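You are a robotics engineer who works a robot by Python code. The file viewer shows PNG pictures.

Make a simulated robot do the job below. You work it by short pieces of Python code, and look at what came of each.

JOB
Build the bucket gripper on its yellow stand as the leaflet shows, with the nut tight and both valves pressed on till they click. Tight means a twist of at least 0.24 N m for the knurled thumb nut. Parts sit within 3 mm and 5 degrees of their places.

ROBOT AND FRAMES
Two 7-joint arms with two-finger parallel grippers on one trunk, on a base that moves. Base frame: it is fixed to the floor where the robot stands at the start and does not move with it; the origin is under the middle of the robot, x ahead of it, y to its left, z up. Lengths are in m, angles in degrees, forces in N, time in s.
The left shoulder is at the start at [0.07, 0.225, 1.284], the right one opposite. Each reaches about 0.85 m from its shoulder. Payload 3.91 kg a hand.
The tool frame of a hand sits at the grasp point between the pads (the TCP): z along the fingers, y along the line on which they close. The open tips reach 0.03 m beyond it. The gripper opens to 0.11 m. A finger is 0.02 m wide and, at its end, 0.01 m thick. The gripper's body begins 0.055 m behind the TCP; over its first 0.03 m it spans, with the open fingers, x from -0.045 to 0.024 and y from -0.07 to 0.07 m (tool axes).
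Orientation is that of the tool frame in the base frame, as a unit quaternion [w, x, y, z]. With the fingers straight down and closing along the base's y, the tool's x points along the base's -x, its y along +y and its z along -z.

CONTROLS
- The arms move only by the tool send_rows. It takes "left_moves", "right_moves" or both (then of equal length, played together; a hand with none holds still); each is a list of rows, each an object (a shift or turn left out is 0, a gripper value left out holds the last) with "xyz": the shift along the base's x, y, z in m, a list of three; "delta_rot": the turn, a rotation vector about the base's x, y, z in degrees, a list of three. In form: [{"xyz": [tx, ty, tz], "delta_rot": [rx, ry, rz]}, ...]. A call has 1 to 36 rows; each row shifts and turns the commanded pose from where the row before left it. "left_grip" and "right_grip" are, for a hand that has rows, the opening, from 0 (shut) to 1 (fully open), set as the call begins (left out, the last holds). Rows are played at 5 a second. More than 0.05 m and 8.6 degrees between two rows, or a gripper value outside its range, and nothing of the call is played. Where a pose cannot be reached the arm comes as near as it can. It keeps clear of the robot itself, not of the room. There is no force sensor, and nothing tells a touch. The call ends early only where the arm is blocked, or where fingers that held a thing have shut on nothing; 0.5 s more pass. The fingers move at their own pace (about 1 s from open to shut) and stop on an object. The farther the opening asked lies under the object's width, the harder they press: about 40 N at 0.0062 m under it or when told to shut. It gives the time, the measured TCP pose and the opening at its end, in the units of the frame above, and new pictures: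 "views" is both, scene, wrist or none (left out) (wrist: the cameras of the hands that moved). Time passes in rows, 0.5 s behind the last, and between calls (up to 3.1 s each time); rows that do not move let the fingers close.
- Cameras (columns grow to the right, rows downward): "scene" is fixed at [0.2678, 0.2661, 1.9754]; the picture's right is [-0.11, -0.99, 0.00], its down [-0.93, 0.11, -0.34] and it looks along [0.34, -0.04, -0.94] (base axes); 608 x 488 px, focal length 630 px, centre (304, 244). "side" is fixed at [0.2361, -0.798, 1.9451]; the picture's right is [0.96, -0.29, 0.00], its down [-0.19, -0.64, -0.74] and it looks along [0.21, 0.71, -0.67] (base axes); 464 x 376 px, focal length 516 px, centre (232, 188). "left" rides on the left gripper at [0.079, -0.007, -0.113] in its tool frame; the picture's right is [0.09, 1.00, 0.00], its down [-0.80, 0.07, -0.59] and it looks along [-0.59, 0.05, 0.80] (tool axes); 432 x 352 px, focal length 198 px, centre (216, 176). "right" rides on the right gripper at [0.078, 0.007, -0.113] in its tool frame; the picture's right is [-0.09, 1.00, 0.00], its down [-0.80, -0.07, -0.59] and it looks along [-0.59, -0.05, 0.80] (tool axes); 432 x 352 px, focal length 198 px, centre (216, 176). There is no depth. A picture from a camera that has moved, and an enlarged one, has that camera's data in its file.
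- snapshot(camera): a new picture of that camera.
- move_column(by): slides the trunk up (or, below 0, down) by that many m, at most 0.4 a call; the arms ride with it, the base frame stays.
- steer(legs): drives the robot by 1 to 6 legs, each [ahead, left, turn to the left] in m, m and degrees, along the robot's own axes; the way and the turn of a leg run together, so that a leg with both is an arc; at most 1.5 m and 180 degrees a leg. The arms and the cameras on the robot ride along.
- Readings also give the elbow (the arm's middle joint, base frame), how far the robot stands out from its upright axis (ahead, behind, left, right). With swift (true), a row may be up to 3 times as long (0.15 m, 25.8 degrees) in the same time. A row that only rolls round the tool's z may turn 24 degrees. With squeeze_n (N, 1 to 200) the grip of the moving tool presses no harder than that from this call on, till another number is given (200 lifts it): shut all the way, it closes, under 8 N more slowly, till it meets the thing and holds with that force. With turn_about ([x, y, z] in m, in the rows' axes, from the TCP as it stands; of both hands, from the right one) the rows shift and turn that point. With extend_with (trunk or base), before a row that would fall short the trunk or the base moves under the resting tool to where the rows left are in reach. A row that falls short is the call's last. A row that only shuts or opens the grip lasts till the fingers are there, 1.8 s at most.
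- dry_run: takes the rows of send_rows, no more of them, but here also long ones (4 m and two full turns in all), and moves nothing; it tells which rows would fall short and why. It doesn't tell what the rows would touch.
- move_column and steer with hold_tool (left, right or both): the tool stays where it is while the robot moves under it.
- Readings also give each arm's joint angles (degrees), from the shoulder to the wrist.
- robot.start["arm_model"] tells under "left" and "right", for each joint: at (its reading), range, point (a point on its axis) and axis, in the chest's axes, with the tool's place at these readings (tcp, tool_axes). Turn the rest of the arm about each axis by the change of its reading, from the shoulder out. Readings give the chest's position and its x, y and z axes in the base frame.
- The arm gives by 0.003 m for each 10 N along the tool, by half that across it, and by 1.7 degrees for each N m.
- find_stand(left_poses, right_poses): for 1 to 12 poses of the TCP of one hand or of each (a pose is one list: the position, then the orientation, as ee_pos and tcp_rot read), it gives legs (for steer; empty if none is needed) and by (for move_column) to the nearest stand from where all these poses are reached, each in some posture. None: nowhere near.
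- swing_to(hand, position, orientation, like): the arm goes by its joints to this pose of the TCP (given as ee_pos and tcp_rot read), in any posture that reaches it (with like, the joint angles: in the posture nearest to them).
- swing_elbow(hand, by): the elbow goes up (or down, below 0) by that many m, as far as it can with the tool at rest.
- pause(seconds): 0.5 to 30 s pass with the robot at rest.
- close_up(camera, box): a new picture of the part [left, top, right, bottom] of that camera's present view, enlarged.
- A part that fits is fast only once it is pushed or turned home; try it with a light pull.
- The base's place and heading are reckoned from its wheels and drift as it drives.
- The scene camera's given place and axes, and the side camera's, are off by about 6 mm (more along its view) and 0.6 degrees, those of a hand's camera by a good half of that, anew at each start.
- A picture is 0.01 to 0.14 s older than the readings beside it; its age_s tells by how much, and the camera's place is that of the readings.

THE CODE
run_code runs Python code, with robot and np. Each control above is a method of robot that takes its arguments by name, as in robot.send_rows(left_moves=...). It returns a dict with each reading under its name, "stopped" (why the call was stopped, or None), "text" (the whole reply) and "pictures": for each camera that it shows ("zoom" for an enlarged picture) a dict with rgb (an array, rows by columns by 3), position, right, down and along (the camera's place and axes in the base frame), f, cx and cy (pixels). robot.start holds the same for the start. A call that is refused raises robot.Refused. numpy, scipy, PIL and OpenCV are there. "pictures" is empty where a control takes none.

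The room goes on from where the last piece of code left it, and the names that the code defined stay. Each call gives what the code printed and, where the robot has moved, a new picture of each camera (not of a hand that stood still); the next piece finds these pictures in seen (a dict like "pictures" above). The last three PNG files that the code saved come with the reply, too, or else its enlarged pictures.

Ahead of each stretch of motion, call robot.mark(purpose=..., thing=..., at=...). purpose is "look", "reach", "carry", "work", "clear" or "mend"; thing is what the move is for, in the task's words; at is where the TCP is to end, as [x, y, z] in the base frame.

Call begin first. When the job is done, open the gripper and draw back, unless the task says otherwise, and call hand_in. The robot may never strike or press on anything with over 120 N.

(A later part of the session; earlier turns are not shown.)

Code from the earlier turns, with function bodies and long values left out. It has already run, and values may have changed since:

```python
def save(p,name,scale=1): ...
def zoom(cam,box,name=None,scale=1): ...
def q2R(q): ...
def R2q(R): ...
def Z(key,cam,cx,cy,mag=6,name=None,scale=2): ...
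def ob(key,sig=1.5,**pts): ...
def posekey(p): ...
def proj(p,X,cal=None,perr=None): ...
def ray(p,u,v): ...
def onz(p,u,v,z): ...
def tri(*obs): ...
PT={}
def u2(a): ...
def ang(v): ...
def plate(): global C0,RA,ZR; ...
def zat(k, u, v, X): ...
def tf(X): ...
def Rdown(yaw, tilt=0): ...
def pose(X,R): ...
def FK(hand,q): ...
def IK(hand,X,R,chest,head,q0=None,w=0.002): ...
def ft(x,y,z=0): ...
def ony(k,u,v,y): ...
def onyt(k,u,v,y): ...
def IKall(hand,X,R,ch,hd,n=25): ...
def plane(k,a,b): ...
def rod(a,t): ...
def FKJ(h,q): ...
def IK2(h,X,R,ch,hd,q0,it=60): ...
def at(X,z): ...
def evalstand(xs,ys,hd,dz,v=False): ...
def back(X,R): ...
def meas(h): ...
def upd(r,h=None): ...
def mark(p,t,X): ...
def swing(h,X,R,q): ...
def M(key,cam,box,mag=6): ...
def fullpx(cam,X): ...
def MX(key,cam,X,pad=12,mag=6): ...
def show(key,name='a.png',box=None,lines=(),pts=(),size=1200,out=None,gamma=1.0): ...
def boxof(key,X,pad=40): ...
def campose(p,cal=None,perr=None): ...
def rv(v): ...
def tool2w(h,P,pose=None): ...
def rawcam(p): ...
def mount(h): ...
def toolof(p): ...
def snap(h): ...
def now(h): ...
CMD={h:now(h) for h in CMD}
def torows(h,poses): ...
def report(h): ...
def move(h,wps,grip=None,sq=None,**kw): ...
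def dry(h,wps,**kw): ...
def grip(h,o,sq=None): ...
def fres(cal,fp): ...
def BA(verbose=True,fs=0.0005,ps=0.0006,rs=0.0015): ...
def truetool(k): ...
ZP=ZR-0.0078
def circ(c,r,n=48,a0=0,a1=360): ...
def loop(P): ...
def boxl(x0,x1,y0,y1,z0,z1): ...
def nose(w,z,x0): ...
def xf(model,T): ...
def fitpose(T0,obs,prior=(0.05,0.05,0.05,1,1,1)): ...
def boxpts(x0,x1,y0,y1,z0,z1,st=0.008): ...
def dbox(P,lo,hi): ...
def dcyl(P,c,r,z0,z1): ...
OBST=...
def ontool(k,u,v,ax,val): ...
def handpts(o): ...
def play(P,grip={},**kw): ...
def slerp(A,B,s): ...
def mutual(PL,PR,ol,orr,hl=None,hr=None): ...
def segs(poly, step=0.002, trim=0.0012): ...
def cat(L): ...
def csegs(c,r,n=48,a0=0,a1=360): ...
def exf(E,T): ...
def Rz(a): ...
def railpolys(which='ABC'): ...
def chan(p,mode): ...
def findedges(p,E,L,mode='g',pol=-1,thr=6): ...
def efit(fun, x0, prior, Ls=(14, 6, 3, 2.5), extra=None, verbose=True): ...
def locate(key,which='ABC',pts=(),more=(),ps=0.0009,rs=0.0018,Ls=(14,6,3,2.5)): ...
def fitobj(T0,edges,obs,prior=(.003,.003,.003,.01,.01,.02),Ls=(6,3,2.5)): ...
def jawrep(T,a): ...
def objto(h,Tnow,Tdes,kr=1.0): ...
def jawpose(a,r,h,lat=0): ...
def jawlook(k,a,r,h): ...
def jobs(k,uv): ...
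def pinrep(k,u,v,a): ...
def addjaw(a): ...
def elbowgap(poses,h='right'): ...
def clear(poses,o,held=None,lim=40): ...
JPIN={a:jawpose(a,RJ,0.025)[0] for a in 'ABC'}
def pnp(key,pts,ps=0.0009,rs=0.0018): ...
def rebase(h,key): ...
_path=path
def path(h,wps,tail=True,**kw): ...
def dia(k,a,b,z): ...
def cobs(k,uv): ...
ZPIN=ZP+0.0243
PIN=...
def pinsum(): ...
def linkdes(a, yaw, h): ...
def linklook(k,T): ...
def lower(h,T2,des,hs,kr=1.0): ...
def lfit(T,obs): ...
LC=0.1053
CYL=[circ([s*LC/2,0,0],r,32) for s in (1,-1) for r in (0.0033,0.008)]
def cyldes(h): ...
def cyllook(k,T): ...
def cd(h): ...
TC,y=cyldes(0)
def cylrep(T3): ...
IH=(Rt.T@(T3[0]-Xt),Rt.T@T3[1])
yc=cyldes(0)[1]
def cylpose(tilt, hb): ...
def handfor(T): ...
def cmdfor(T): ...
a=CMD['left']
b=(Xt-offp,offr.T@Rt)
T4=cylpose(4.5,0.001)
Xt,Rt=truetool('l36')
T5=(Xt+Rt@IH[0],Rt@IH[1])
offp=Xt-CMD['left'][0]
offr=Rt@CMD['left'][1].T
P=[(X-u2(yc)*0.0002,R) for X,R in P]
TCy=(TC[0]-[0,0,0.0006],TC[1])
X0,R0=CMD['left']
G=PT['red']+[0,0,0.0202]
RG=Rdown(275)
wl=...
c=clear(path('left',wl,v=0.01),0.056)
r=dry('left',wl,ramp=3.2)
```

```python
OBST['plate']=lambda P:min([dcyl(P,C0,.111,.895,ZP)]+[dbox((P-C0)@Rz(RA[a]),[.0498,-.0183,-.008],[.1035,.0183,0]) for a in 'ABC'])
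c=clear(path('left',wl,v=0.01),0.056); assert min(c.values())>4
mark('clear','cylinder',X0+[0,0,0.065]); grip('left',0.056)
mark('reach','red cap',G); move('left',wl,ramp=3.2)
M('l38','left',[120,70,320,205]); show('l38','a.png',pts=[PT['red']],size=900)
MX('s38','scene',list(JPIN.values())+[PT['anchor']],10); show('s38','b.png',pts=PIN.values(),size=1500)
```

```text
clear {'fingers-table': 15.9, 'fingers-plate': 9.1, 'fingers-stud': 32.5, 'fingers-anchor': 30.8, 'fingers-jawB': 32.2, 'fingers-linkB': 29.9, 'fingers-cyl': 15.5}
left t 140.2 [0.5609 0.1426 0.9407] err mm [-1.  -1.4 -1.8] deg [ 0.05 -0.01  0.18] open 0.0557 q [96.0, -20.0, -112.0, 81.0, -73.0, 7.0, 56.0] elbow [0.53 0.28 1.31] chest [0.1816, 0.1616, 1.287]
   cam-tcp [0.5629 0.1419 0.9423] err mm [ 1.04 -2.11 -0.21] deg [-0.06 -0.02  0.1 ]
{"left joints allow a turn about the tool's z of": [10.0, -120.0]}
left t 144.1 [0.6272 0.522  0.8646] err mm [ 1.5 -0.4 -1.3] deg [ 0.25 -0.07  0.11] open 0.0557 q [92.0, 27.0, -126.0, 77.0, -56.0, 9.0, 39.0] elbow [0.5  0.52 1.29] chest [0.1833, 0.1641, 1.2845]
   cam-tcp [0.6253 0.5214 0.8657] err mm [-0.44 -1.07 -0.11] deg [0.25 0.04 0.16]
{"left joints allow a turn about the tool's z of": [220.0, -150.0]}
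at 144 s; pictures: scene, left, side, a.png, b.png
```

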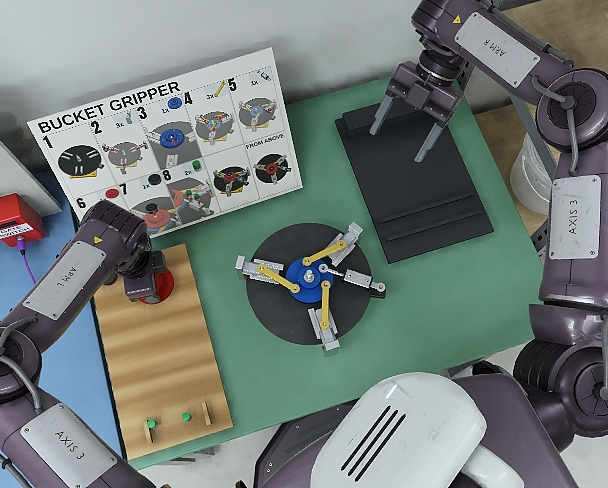

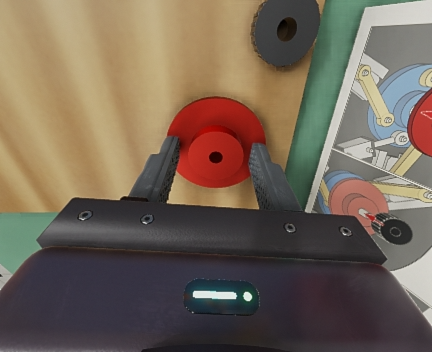

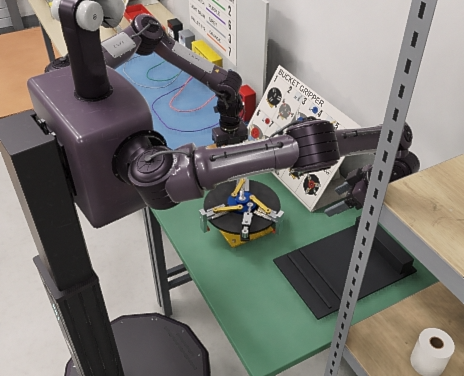

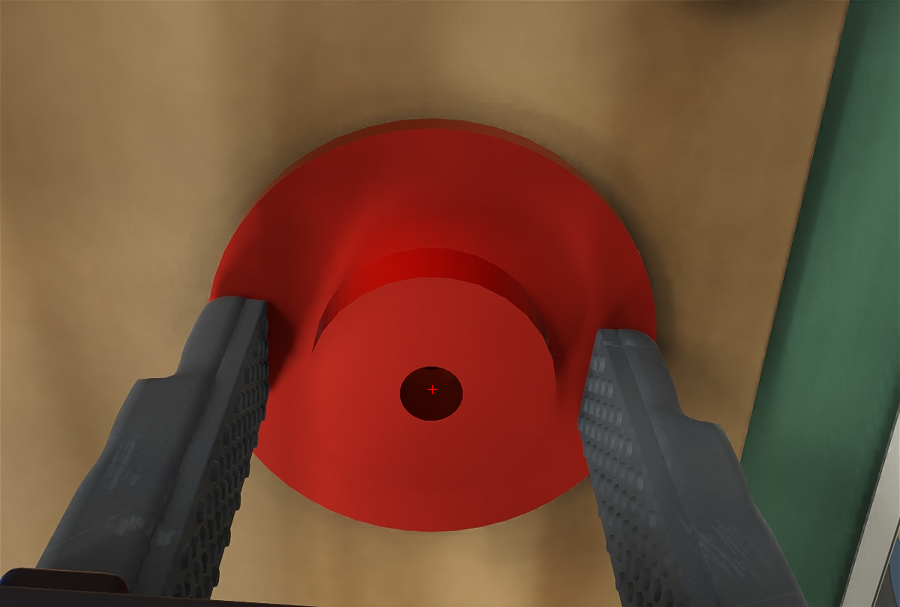

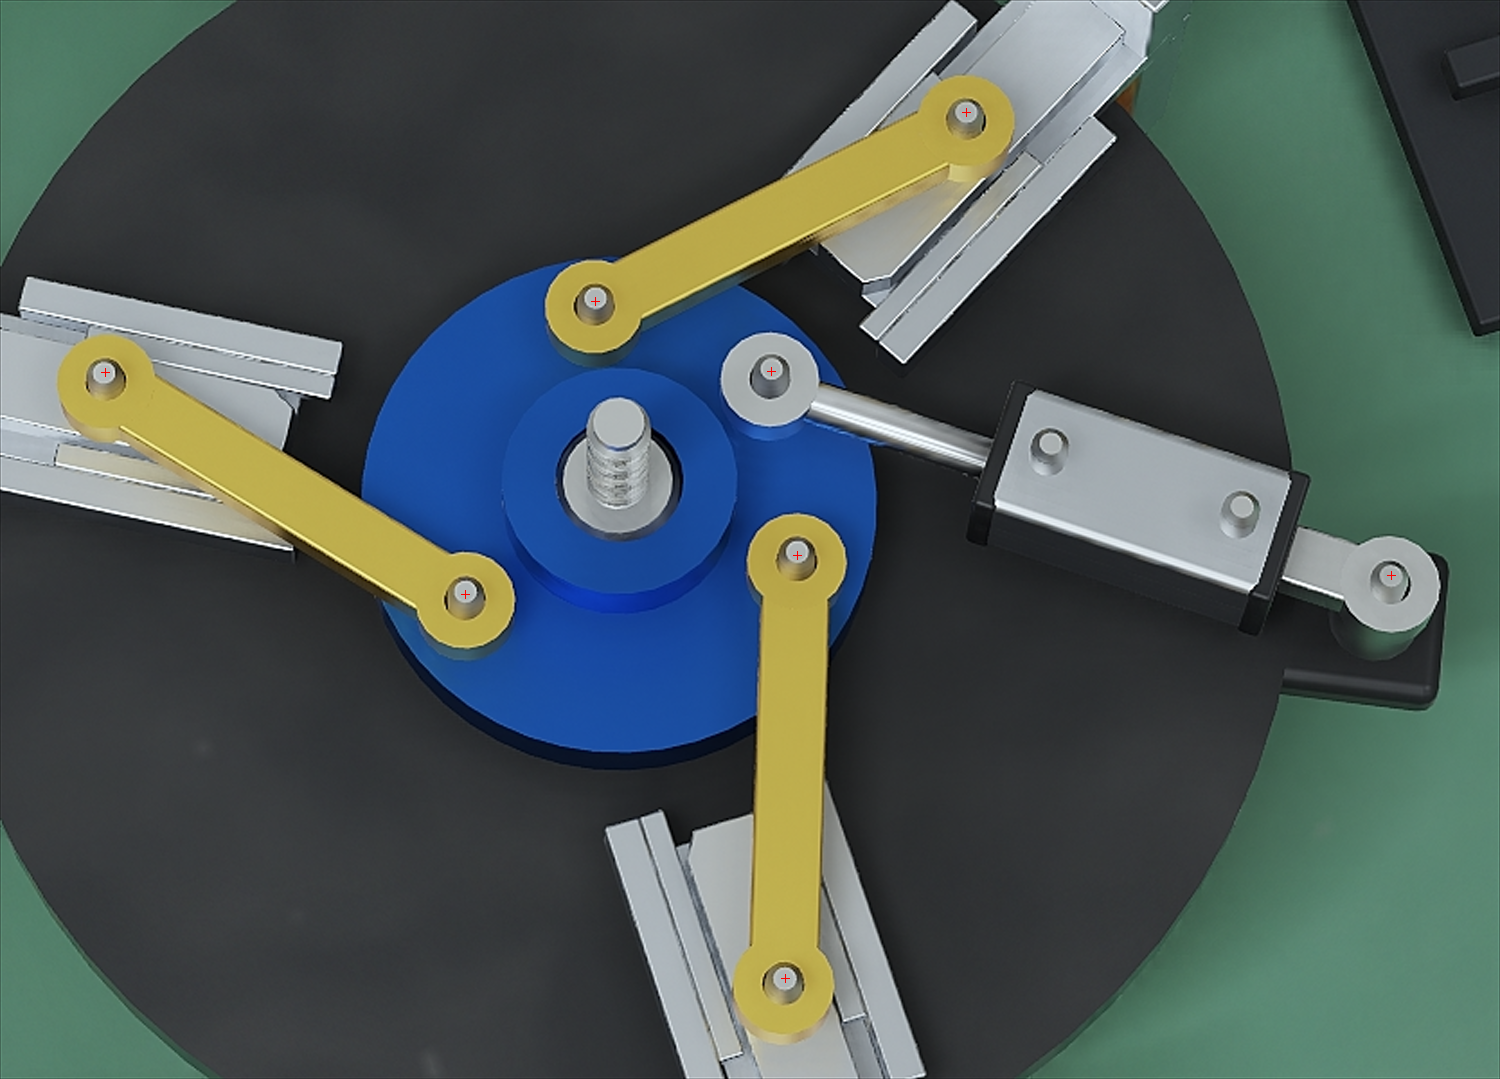

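```python
PIN.update({n:onz('s38_',u+0.3,v+0.3,ZPIN) for n,(u,v) in dict(pY=(771.5,368),pB=(595,298),pC=(797.5,551),pA=(465.5,591)).items()})
PP=[onz('s38_',1050.3,442.3,TCy[0][2]+0.0149),onz('s38_',1241.8,505.3,TCy[0][2]+0.0149)]
print([(TCy[1].T@(p-TCy[0])*1000).round(2) for p in PP])
RHd=np.vstack([circ([0,0,0.0382],r,36) for r in (0.04,0.03,0.02,0.01,0.004)])
H=PT['stud']+[0,0,0.003+0.0382]; RH=Rdown(318); G=CMD['left'][0]
wl=[(G+[0,0,0.07],RG),(at(G*0.7+H*0.3,1.015),slerp(RG,RH,0.45)),(at(H,1.035),RH),(H+[0,0,0.012],RH),(H,RH)]
c=clear(path('left',wl,v=0.01)[:-5],0.042,RHd); r=dry('left',wl,v=0.035)
assert min(c.values())>5 and 'every row is in reach' in r['text']
CAP=[circ([0,0,0.018],0.0054),circ([0,0,0.018],0.021),circ([0,0,0.0055],0.04),circ([0,0,0],0.04)]
def ctrlook(k,model,T,lsz=1000):
    M('l'+k,'left',[70,0,370,207]); locate('l'+k); show('l'+k,'a.png',[480,500,1280,1200],lines=[xf(model,T)],size=lsz)
    P=np.vstack(xf(model,T)+[at(C0,ZP+.02)[None],PT['stud'][None]])
    MX('d'+k,'side',P,8); show('d'+k,'b.png',lines=[xf(model,T)],size=600)
    M('r'+k,'right',[160,115,280,200]); locate('r'+k); show('r'+k,'c.png',boxof('r'+k,P,40),lines=[xf(model,T)],pts=[PT['stud']],size=900)
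grip('left',0)
mark('carry','red cap',at(C0,ZP+0.024+0.0382)); move('left',wl,v=0.035,ramp=3.2)
Tc=(H-[0,0,0.0382],np.eye(3)); ctrlook('39',CAP,Tc)
```

```text
[array([-5.7 , -0.04, 14.9 ]), array([26.29, -0.04, 14.9 ])]
clear {'fingers-table': 18.7, 'fingers-stud': 37.4, 'held-table': 10.5, 'held-stud': 27.1}
16 rows: every row is in reach
left t 145.3 [0.6268 0.5221 0.8642] err mm [ 1.1 -0.3 -1.7] deg [ 0.41 -0.06  0.11] open 0.0411 q [92.0, 27.0, -126.0, 77.0, -56.0, 9.0, 38.0] elbow [0.5  0.51 1.29] chest [0.1835, 0.1641, 1.2845]
   cam-tcp [0.6249 0.5214 0.8653] err mm [-0.85 -1.04 -0.53] deg [0.27 0.04 0.14]
{"left joints allow a turn about the tool's z of": [220.0, -150.0]}
left t 149.0 [0.5762 0.2282 0.9998] err mm [ 0.9 -1.6 -2.6] deg [0.04 0.11 0.27] open 0.0411 q [107.0, -0.0, -110.0, 96.0, -68.0, 14.0, 125.0] elbow [0.53 0.38 1.36] chest [0.1816, 0.1619, 1.2826]
   cam-tcp [0.5774 0.2293 1.0006] err mm [ 2.14 -0.53 -1.82] deg [-0.08  0.06  0.28]
{"left joints allow a turn about the tool's z of": [190.0, -50.0]}
  edges [(35, 58, 0.31, 0.32), (45, 58, 0.41, 0.41), (15, 58, -0.21, 0.21), (18, 58, -0.08, 0.13), (24, 58, 0.19, 0.34), (35, 58, 1.05, 1.05)]
  located l39 [-1.65 -0.75  0.33] [-0.01  0.08 -0.04] sd [0.29 0.29 0.15]
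  true-cmd mm [ 0.31 -1.33 -1.58] deg [-0.08  0.14  0.24]
  edges [(11, 58, 0.44, 0.46), (54, 58, -0.46, 0.46), (41, 58, -0.07, 0.23), (21, 58, -0.08, 0.18), (37, 58, -0.41, 0.41), (21, 58, -0.43, 0.45)]
  located r39 [-0.09  0.81  0.35] [ 0.08 -0.03  0.  ] sd [0.59 0.59 0.57]
  true-cmd mm [ 0.19 -1.57 -1.5 ] deg [0.21 0.33 0.09]
at 149 s; pictures: scene, left, side, a.png, b.png, c.png
```

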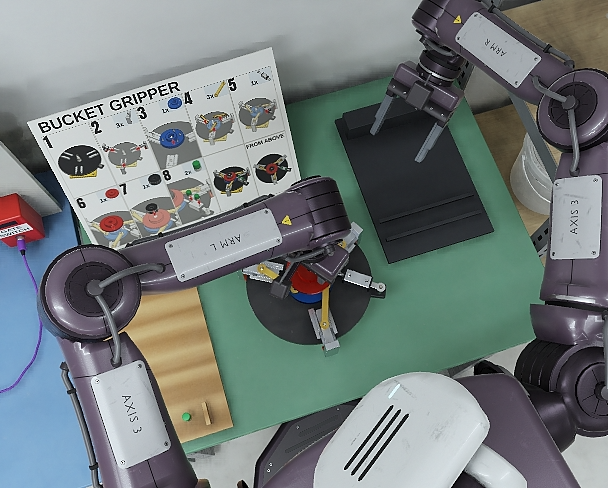

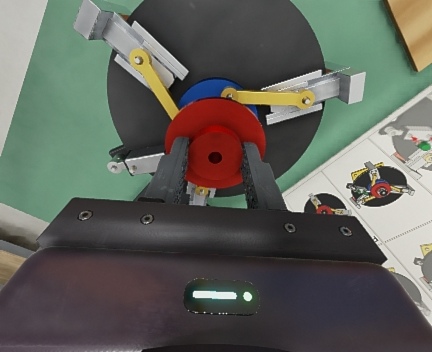

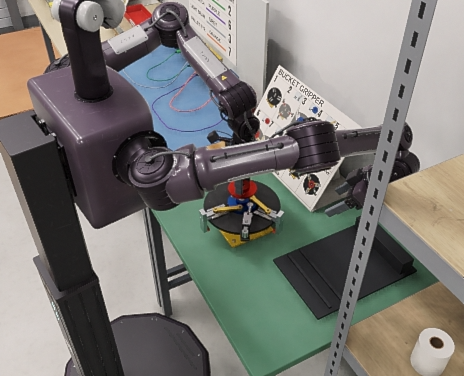

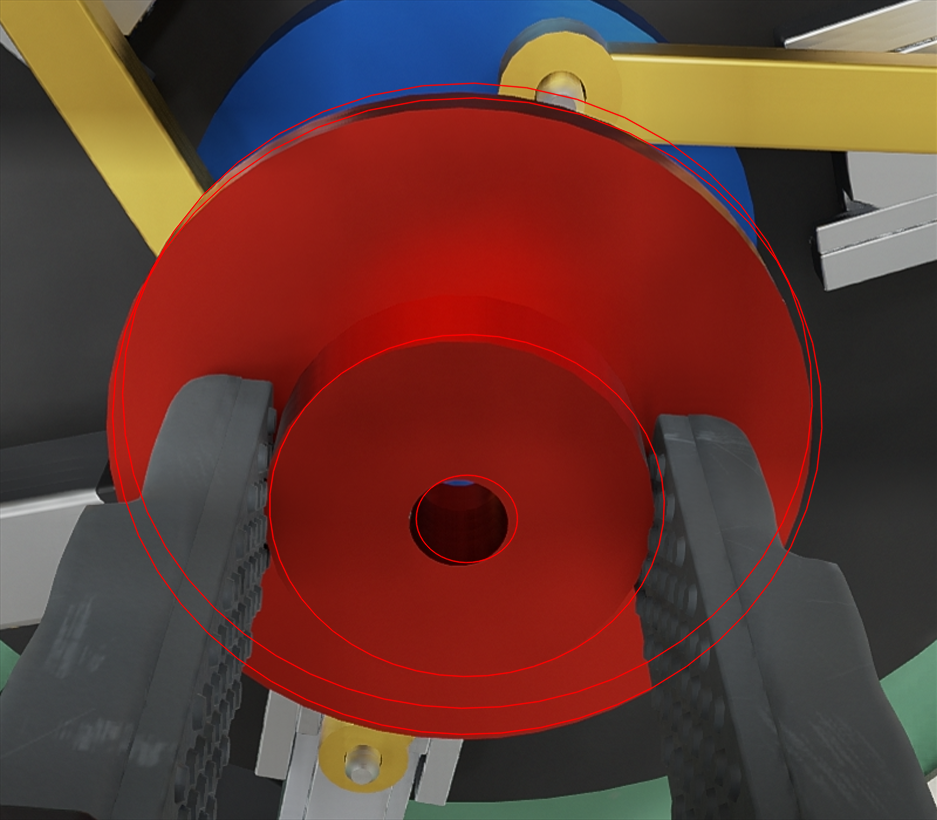

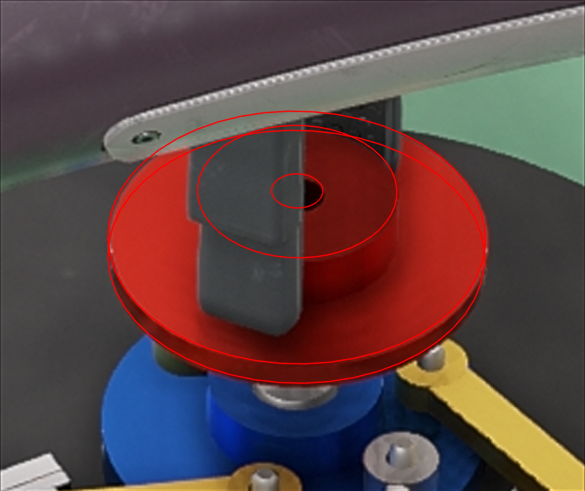

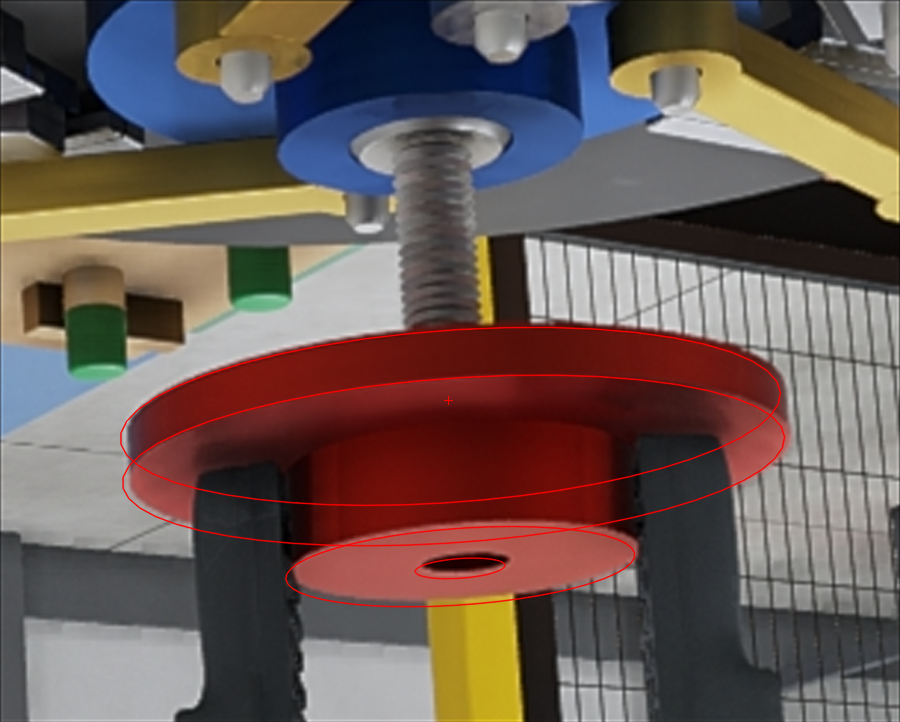

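```python
import inspect
obs=[('l39_',(0,0,18),(458.5,522.5)),('r39_',(0,0,18),(466,562)),('d39_',(0,0,18),(298,193))]
T2=fitpose(Tc,obs,prior=(0.01,0.01,0.01,0.002,0.002,0.002))
print(((T2[0]-Tc[0])*1000).round(2), ((T2[0]-C0)*1000).round(2))
show('l39','a.png',[480,500,1280,1200],lines=[xf(CAP,T2)],pts=[PT['stud']],size=1000)
P=np.vstack(xf(CAP,T2)+[at(C0,ZP+.02)[None],PT['stud'][None]])
show('r39','c.png',boxof('r39',P,40),lines=[xf(CAP,T2)],pts=[PT['stud']],size=900)
```

```text
res [ 1. -0.  0.  1.  0.  3.]
[-0.04 -1.   -0.45] [ 0.03 -1.04 51.17]
at 149 s; pictures: a.png, c.png
```

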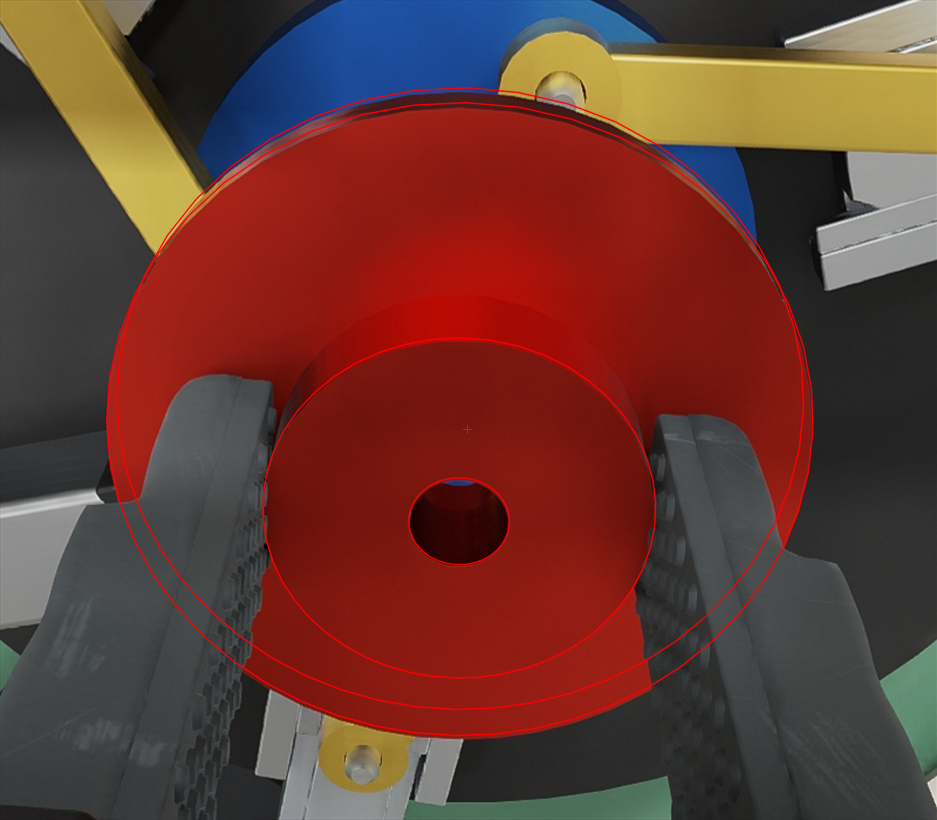

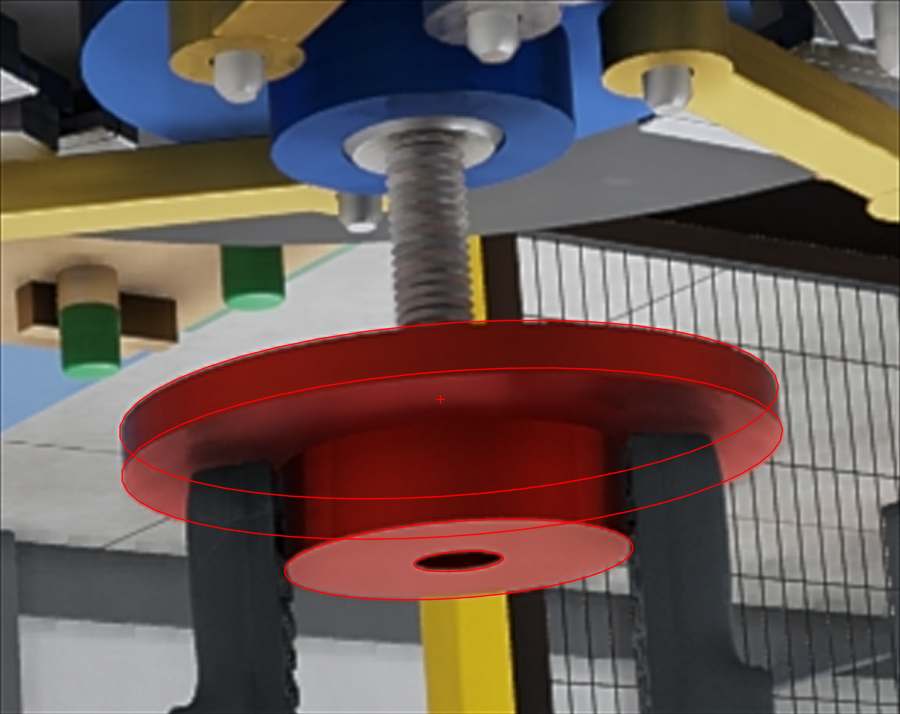

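```python
des=lambda z:(at(C0,z),np.eye(3))
zs=PT['stud'][2]
mark('carry','red cap',objto('left',T2,des(ZP+0.024),0)[0])
c0=CMD['left'][0].copy()
r=lower('left',T2,des,[zs+0.002,zs+0.001,zs-0.0005,zs-0.002,zs-0.004,zs-0.006],kr=0)
T3=(T2[0]+CMD['left'][0]-c0,T2[1])
print(r['text'][:400])
ctrlook('40',CAP,T3)
```

```text
left t 150.5 [0.5761 0.2302 0.9917] err mm [ 0.9 -0.7 -2.2] deg [-0.07  0.15  0.27] open 0.0411 q [106.0, -0.0, -111.0, 96.0, -68.0, 14.0, 125.0] elbow [0.53 0.37 1.36] chest [0.1817, 0.1621, 1.2826]
   cam-tcp [0.5771 0.2287 0.9933] err mm [ 1.84 -2.13 -0.54] deg [-0.13  0.17  0.13]
{"left joints allow a turn about the tool's z of": [180.0, -50.0]}
t: 150.5
left_ee_pos: [0.5761, 0.2302, 0.9917]
left_tcp_rot: [-0.001, 0.356, 0.934, -0.001]
left_opening: 0.0411
left_joint angles: [105.6, -0.3, -110.9, 95.7, -67.5, 13.5, 125.1]
left_elbow: [0.4515, 0.4709, 1.3591]
right_ee_pos: [0.7808, 0.0457, 1.0387]
right_tcp_rot: [-0.123, 0.877, -0.335, -0.323]
right_opening: 0.0802
right_joint angles: [108.0, 33.5, -142.9, 55.6, -72.8, 75.4, -15.3]
right_e
  edges [(35, 58, 0.39, 0.39), (44, 58, 0.45, 0.45), (19, 58, -0.12, 0.12), (26, 58, -0.07, 0.11), (23, 58, 0.2, 0.37), (32, 58, 1.12, 1.12)]
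  located l40 [-1.13  0.3  -1.04] [0.05 0.06 0.1 ] sd [0.28 0.27 0.14]
  true-cmd mm [ 0.68 -1.64 -1.68] deg [-0.08  0.23  0.23]
  edges [(10, 58, 0.42, 0.42), (54, 58, -0.42, 0.42), (42, 58, -0.05, 0.2), (21, 58, -0.22, 0.26), (42, 58, -0.43, 0.43), (21, 58, -0.43, 0.45)]
  located r40 [-0.06  0.82  0.39] [ 0.08 -0.03  0.  ] sd [0.59 0.57 0.56]
  true-cmd mm [ 0.2  -1.28 -1.57] deg [0.19 0.34 0.09]
at 151 s; pictures: scene, left, side, a.png, b.png, c.png
```

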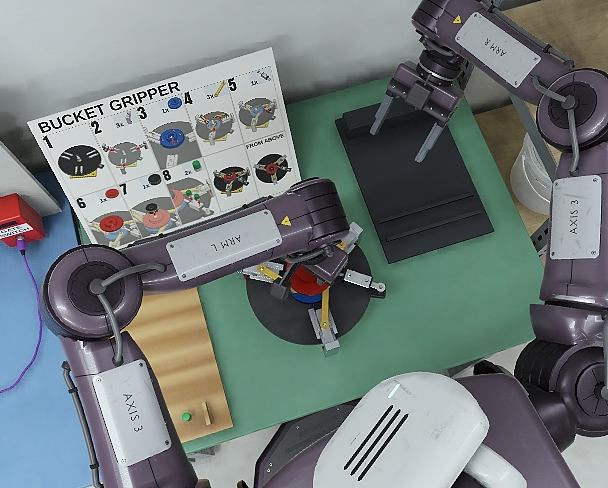

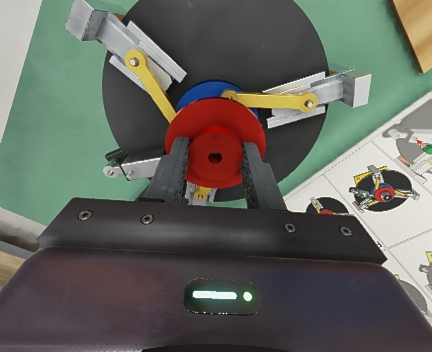

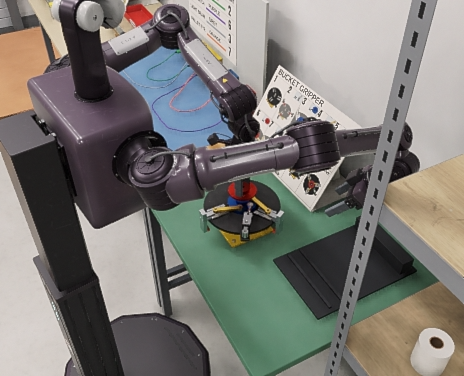

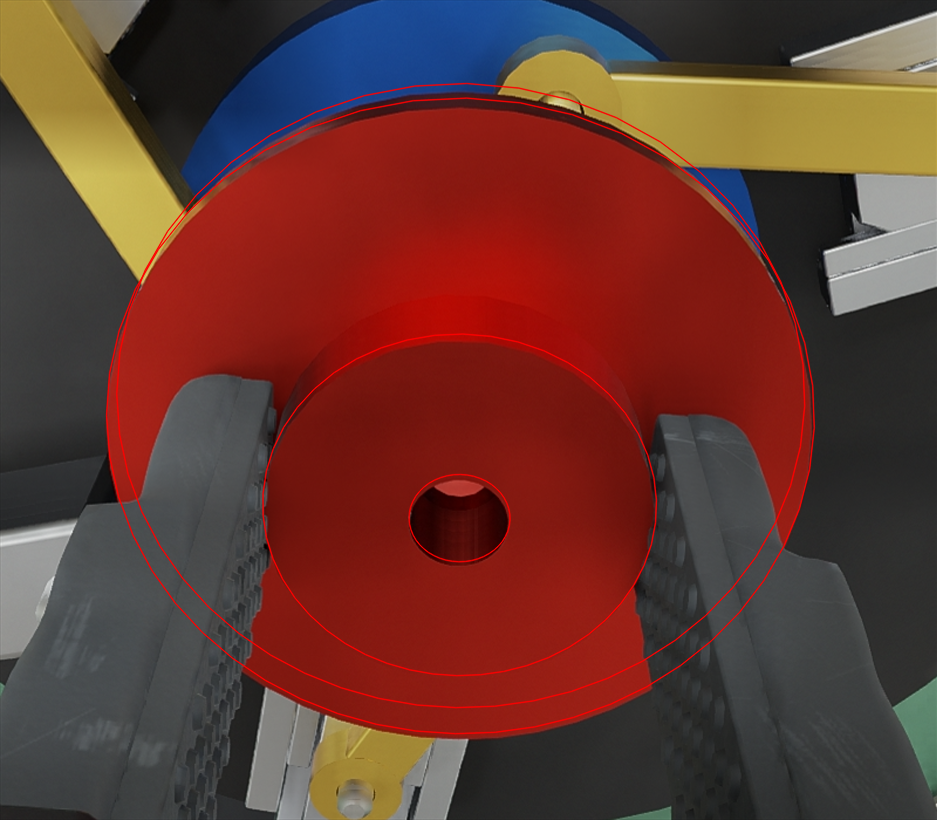

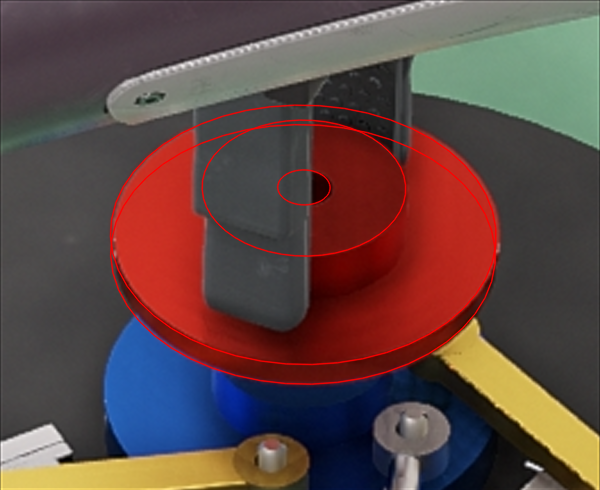

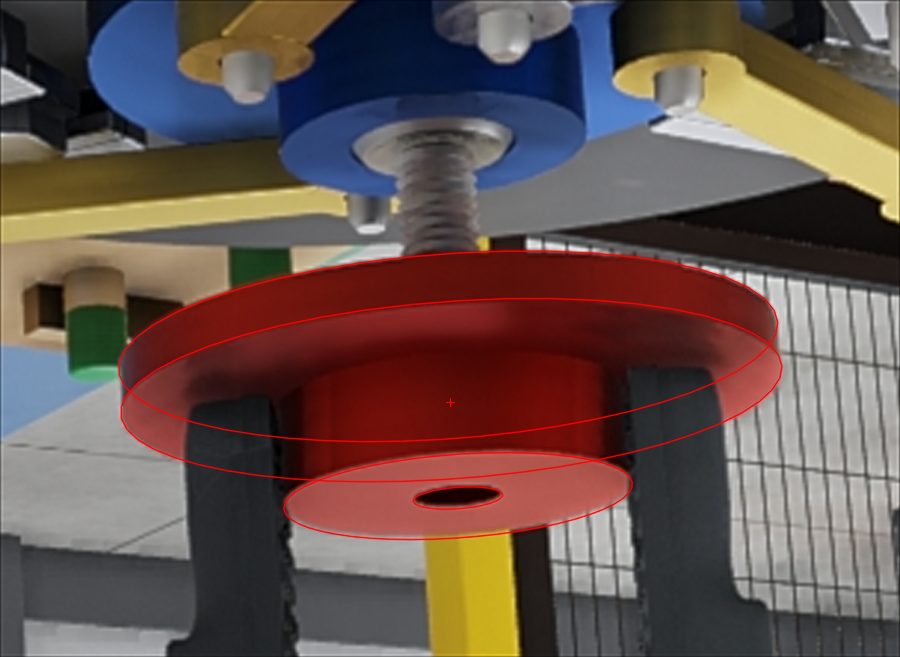

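```python
c0=CMD['left'][0].copy()
X,R=objto('left',T3,des(ZP+0.0238),0)
r=move('left',[(X,R)],v=0.03)
T4=(T3[0]+CMD['left'][0]-c0,T3[1])
ctrlook('41',CAP,T4)
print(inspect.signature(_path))
```

```text
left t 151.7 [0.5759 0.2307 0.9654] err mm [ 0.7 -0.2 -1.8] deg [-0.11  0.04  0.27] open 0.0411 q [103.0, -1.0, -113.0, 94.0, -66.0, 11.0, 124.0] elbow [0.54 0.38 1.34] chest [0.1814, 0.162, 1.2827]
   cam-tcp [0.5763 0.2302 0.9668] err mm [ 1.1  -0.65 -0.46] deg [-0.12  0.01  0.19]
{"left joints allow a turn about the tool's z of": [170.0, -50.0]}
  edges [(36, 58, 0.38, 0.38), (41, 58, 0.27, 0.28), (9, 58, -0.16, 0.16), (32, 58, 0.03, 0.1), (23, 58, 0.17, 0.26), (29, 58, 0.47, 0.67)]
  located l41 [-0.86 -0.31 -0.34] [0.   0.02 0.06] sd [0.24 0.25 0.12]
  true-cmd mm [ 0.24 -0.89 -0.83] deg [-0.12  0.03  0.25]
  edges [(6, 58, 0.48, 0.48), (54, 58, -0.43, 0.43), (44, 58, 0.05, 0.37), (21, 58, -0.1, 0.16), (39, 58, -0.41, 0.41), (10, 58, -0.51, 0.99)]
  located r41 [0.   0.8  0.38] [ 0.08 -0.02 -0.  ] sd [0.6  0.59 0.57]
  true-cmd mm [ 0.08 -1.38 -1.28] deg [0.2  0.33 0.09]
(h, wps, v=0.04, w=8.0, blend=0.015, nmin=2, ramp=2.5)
at 152 s; pictures: scene, left, side, a.png, b.png, c.png
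```

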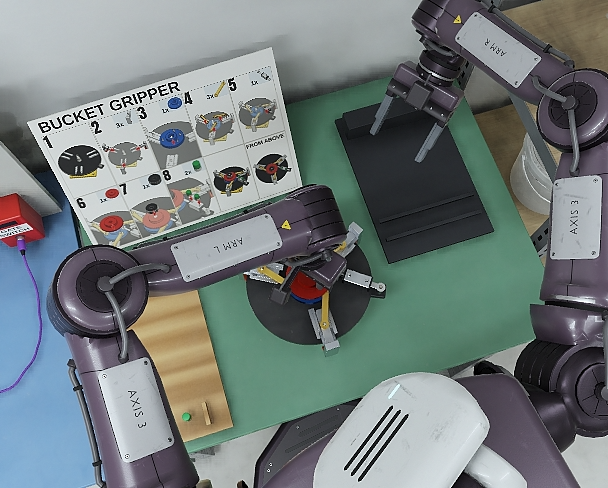

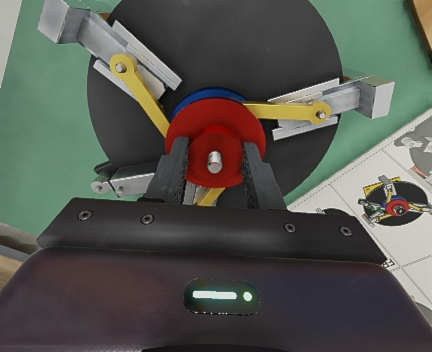

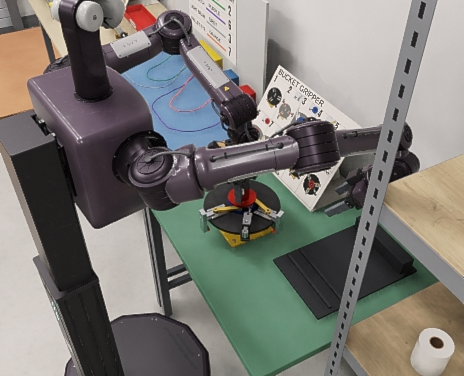

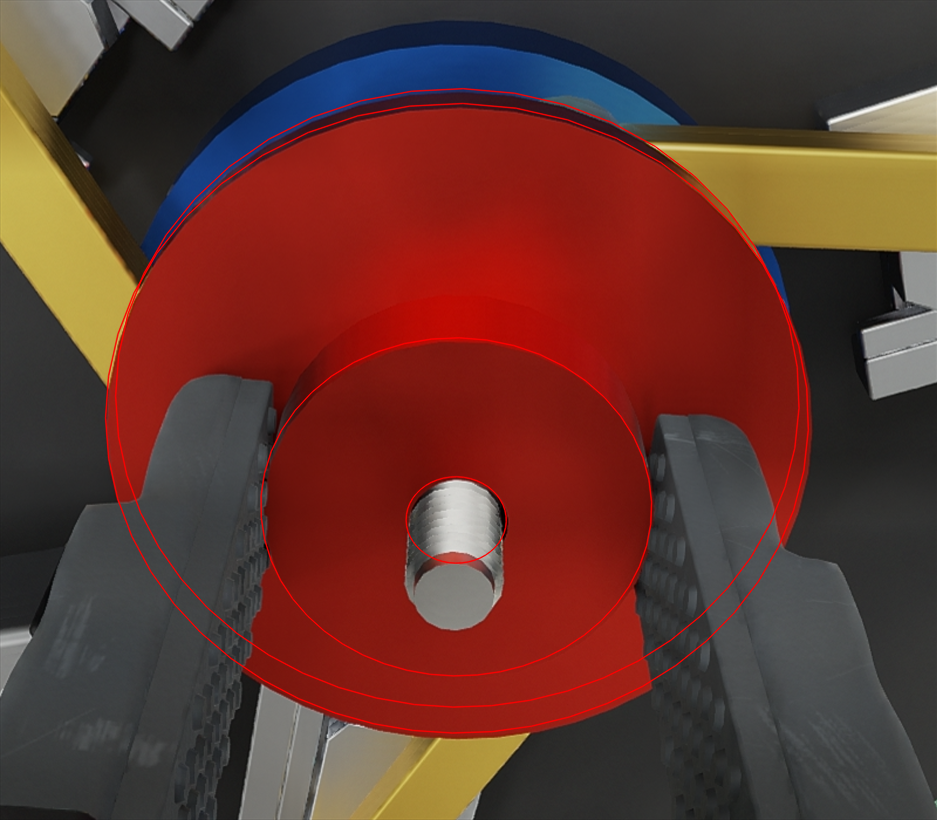

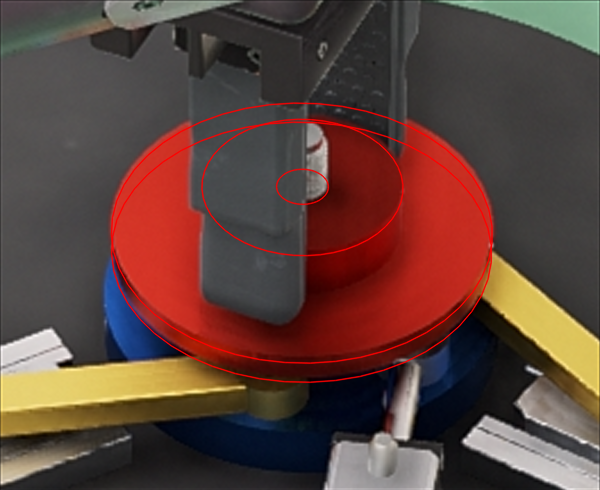

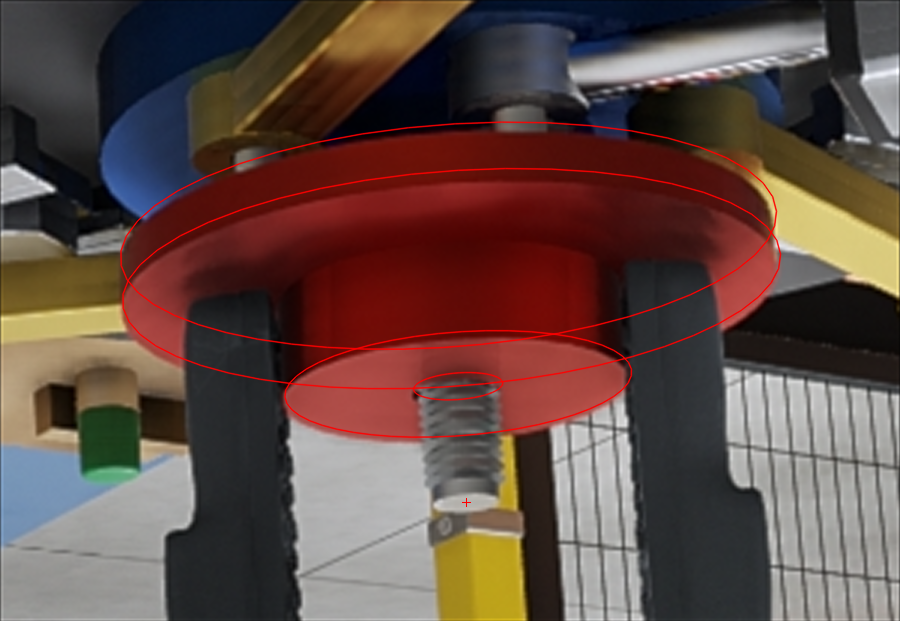

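```python
Xc=CMD['left'][0].copy(); print(Xc, PT['nut'])
ZB=0.8275
GN=at(PT['nut'],ZB+0.0345)
wps=[(Xc+[0,0,0.05],Rdown(318)),(at(Xc*0.6+GN*0.4,1.02),Rdown(330)),(at(Xc*0.15+GN*0.85,0.96),Rdown(350)),(GN+[0,0,0.035],Rdown(355))]
P=path('left',wps)
print(len(P),clear(P,0.056))
dry('left',wps+[(GN,Rdown(355))])
for y in range(20,361,30): print(y,clear([(at(C0,ZP+0.0428+0.0345),Rdown(y))],0.056))
print(robot.start['arm_model']['left'])
```

```text
[0.5752 0.2309 0.9672] [0.6489 0.6059 0.8437]
clear {'fingers-plate': 37.0, 'fingers-stud': 22.2, 'fingers-jawA': 35.2, 'fingers-jawC': 37.5, 'fingers-hub': 20.9, 'fingers-pY': 31.1, 'fingers-linkB': 20.7, 'fingers-cyl': 25.1}
15 {'fingers-plate': 37.0, 'fingers-stud': 22.2, 'fingers-jawA': 35.2, 'fingers-jawC': 37.5, 'fingers-hub': 20.9, 'fingers-pY': 31.1, 'fingers-linkB': 20.7, 'fingers-cyl': 25.1}
16 rows: every row is in reach
clear {'fingers-stud': 23.0, 'fingers-jawB': 39.1, 'fingers-hub': 24.8, 'fingers-pY': 23.3, 'fingers-linkB': 26.1, 'fingers-cyl': 22.9}
20 {'fingers-stud': 23.0, 'fingers-jawB': 39.1, 'fingers-hub': 24.8, 'fingers-pY': 23.3, 'fingers-linkB': 26.1, 'fingers-cyl': 22.9}
clear {'fingers-stud': 23.0, 'fingers-jawB': 39.1, 'fingers-hub': 24.8, 'fingers-pY': 23.3, 'fingers-linkB': 23.3, 'fingers-cyl': 22.9}
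50 {'fingers-stud': 23.0, 'fingers-jawB': 39.1, 'fingers-hub': 24.8, 'fingers-pY': 23.3, 'fingers-linkB': 23.3, 'fingers-cyl': 22.9}
clear {'fingers-stud': 23.0, 'fingers-jawC': 39.1, 'fingers-hub': 24.8, 'fingers-pY': 26.5, 'fingers-linkB': 23.3, 'fingers-cyl': 23.9}
80 {'fingers-stud': 23.0, 'fingers-jawC': 39.1, 'fingers-hub': 24.8, 'fingers-pY': 26.5, 'fingers-linkB': 23.3, 'fingers-cyl': 23.9}
clear {'fingers-stud': 23.0, 'fingers-jawC': 39.1, 'fingers-hub': 24.8, 'fingers-pY': 36.0, 'fingers-linkB': 23.3, 'fingers-cyl': 31.7}
110 {'fingers-stud': 23.0, 'fingers-jawC': 39.1, 'fingers-hub': 24.8, 'fingers-pY': 36.0, 'fingers-linkB': 23.3, 'fingers-cyl': 31.7}
clear {'fingers-stud': 23.0, 'fingers-jawA': 39.1, 'fingers-hub': 24.8, 'fingers-pY': 33.0, 'fingers-linkB': 24.4, 'fingers-cyl': 27.3}
140 {'fingers-stud': 23.0, 'fingers-jawA': 39.1, 'fingers-hub': 24.8, 'fingers-pY': 33.0, 'fingers-linkB': 24.4, 'fingers-cyl': 27.3}
clear {'fingers-stud': 23.0, 'fingers-jawA': 39.1, 'fingers-hub': 24.8, 'fingers-pY': 24.7, 'fingers-linkB': 31.5, 'fingers-cyl': 22.9}
170 {'fingers-stud': 23.0, 'fingers-jawA': 39.1, 'fingers-hub': 24.8, 'fingers-pY': 24.7, 'fingers-linkB': 31.5, 'fingers-cyl': 22.9}
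clear {'fingers-stud': 23.0, 'fingers-jawB': 39.1, 'fingers-hub': 24.8, 'fingers-pY': 23.3, 'fingers-linkB': 26.1, 'fingers-cyl': 22.9}
200 {'fingers-stud': 23.0, 'fingers-jawB': 39.1, 'fingers-hub': 24.8, 'fingers-pY': 23.3, 'fingers-linkB': 26.1, 'fingers-cyl': 22.9}
clear {'fingers-stud': 23.0, 'fingers-jawB': 39.1, 'fingers-hub': 24.8, 'fingers-pY': 23.3, 'fingers-linkB': 23.3, 'fingers-cyl': 22.9}
230 {'fingers-stud': 23.0, 'fingers-jawB': 39.1, 'fingers-hub': 24.8, 'fingers-pY': 23.3, 'fingers-linkB': 23.3, 'fingers-cyl': 22.9}
clear {'fingers-stud': 23.0, 'fingers-jawC': 39.1, 'fingers-hub': 24.8, 'fingers-pY': 26.5, 'fingers-linkB': 23.3, 'fingers-cyl': 23.9}
260 {'fingers-stud': 23.0, 'fingers-jawC': 39.1, 'fingers-hub': 24.8, 'fingers-pY': 26.5, 'fingers-linkB': 23.3, 'fingers-cyl': 23.9}
clear {'fingers-stud': 23.0, 'fingers-jawC': 39.1, 'fingers-hub': 24.8, 'fingers-pY': 36.0, 'fingers-linkB': 23.3, 'fingers-cyl': 31.7}
290 {'fingers-stud': 23.0, 'fingers-jawC': 39.1, 'fingers-hub': 24.8, 'fingers-pY': 36.0, 'fingers-linkB': 23.3, 'fingers-cyl': 31.7}
clear {'fingers-stud': 23.0, 'fingers-jawA': 39.1, 'fingers-hub': 24.8, 'fingers-pY': 33.0, 'fingers-linkB': 24.4, 'fingers-cyl': 27.3}
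320 {'fingers-stud': 23.0, 'fingers-jawA': 39.1, 'fingers-hub': 24.8, 'fingers-pY': 33.0, 'fingers-linkB': 24.4, 'fingers-cyl': 27.3}
clear {'fingers-stud': 23.0, 'fingers-jawA': 39.1, 'fingers-hub': 24.8, 'fingers-pY': 24.7, 'fingers-linkB': 31.5, 'fingers-cyl': 22.9}
350 {'fingers-stud': 23.0, 'fingers-jawA': 39.1, 'fingers-hub': 24.8, 'fingers-pY': 24.7, 'fingers-linkB': 31.5, 'fingers-cyl': 22.9}
{'at': [-3.18, 123.09, 17.01, 130.82, -75.38, 32.47, 141.15], 'range': [[-66.0, 170.0], [-23.0, 147.0], [-147.0, 147.0], [2.0, 144.0], [-84.0, 84.0], [-115.0, 115.0], [-172.0, 172.0]], 'point': [[0.0662, 0.1551, 0.0004], [0.0662, 0.2251, 0.0004], [0.0688, 0.3005, 0.0494], [0.0942, 0.4733, 0.1678], [0.3107, 0.2933, 0.119], [0.3423, 0.3186, 0.0559], [0.3426, 0.3185, 0.0009]], 'axis': [[0.0, -1.0, 0.0001], [0.9986, 0.0, -0.0525], [-0.0287, -0.8378, -0.5451], [0.25, 0.522, -0.8155], [-0.6543, -0.5297, -0.5397], [-0.6275, 0.7786, -0.0035], [-0.0048, 0.0006, 1.0]], 'slides': [False, False, False, False, False, False, False], 'tcp': [0.3432, 0.3184, -0.1341], 'tool_axes': [[-1.0, -0.0003, -0.0048], [-0.0003, 1.0, -0.0006], [0.0048, -0.0006, -1.0]]}
at 152 s; pictures: scene, side
```

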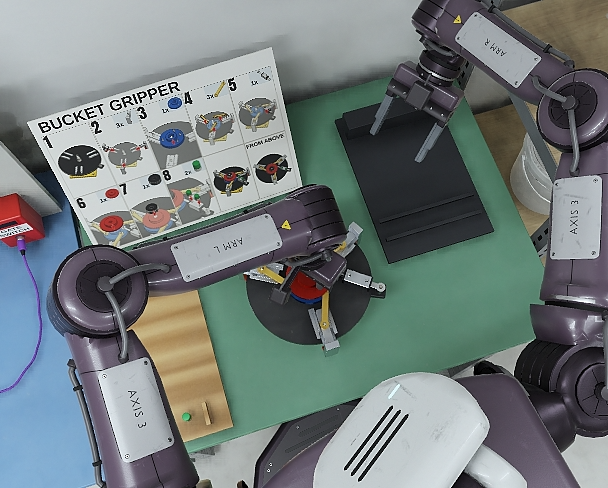

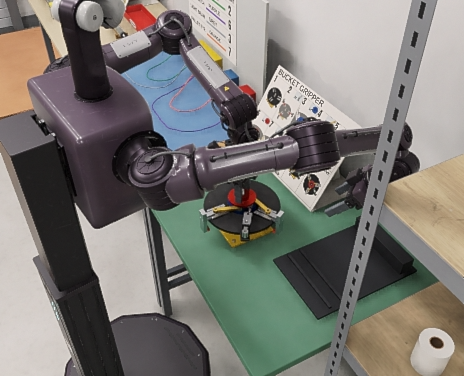

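```python
mark('clear','red cap',Xc+[0,0,0.05])
grip('left',0.056)
mark('reach','knurled thumb nut',GN)
r=move('left',wps)
MX('l42','left',np.vstack([circ(PT['nut'],0.03),circ(at(PT['nut'],ZB),0.03)]),10)
NUT=[circ(np.array([0,0,0.0]),0.0169),circ(np.array([0,0,0.016]),0.0169),circ(np.array([0,0,0.016]),0.00545)]
print(np.array(CAP[0])[:2])
```

```text
left t 152.4 [0.5764 0.2302 0.9652] err mm [ 1.2 -0.7 -2. ] deg [0.04 0.11 0.27] open 0.0561 q [103.0, -1.0, -113.0, 94.0, -66.0, 11.0, 124.0] elbow [0.54 0.37 1.34] chest [0.1814, 0.1621, 1.2826]
   cam-tcp [0.576  0.2309 0.9658] err mm [ 0.79 -0.02 -1.46] deg [0.03 0.08 0.22]
{"left joints allow a turn about the tool's z of": [170.0, -50.0]}
left t 155.9 [0.649  0.6066 0.8953] err mm [ 0.1  0.7 -1.7] deg [ 0.11 -0.   -0.16] open 0.0561 q [94.0, 29.0, -127.0, 64.0, -59.0, 18.0, 105.0] elbow [0.5  0.52 1.29] chest [0.1833, 0.1637, 1.2839]
   cam-tcp [0.6511 0.6062 0.896 ] err mm [ 2.19  0.24 -0.97] deg [ 0.04 -0.17 -0.15]
{"left joints allow a turn about the tool's z of": [290.0, -80.0]}
[[0.0054 0.     0.018 ]
 [0.0054 0.0007 0.018 ]]
at 156 s; pictures: scene, left, side, 1140_zoom.png, 1141_zoom.png, 1142_zoom.png
```

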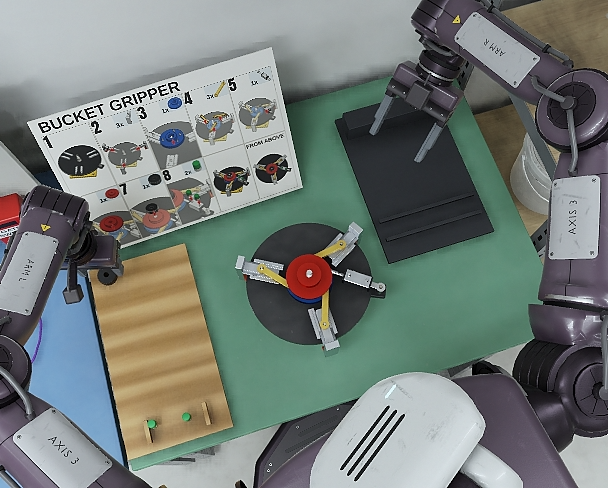

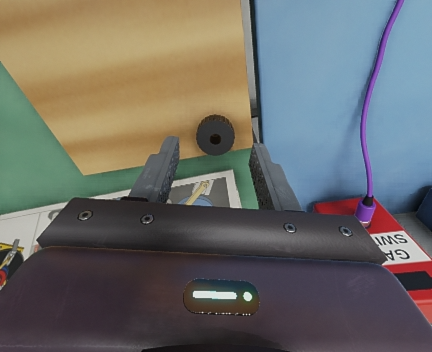

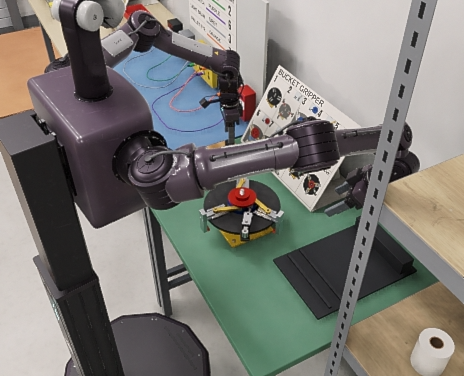

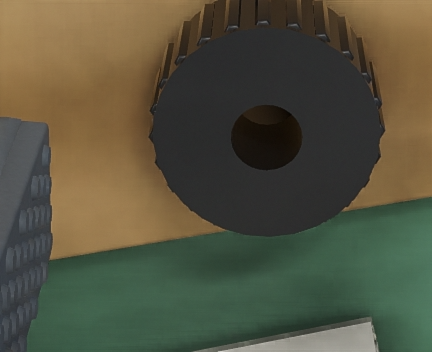

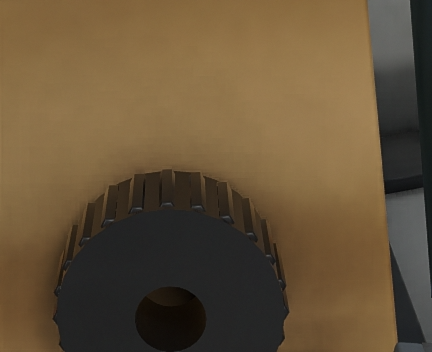

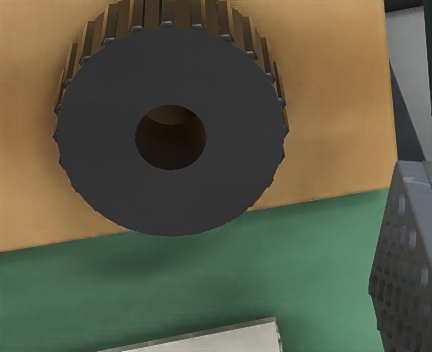

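```python
TN=(at(PT['nut'],ZB),np.eye(3))
show('l42','a.png',lines=[xf(NUT,TN)],size=800)
M('s42','scene',[90,130,300,245]); show('s42','b.png',size=1260)
M('s42b','scene',[230,210,395,360]); show('s42b','c.png',size=900)
```

```text
at 156 s; pictures: a.png, b.png, c.png
```

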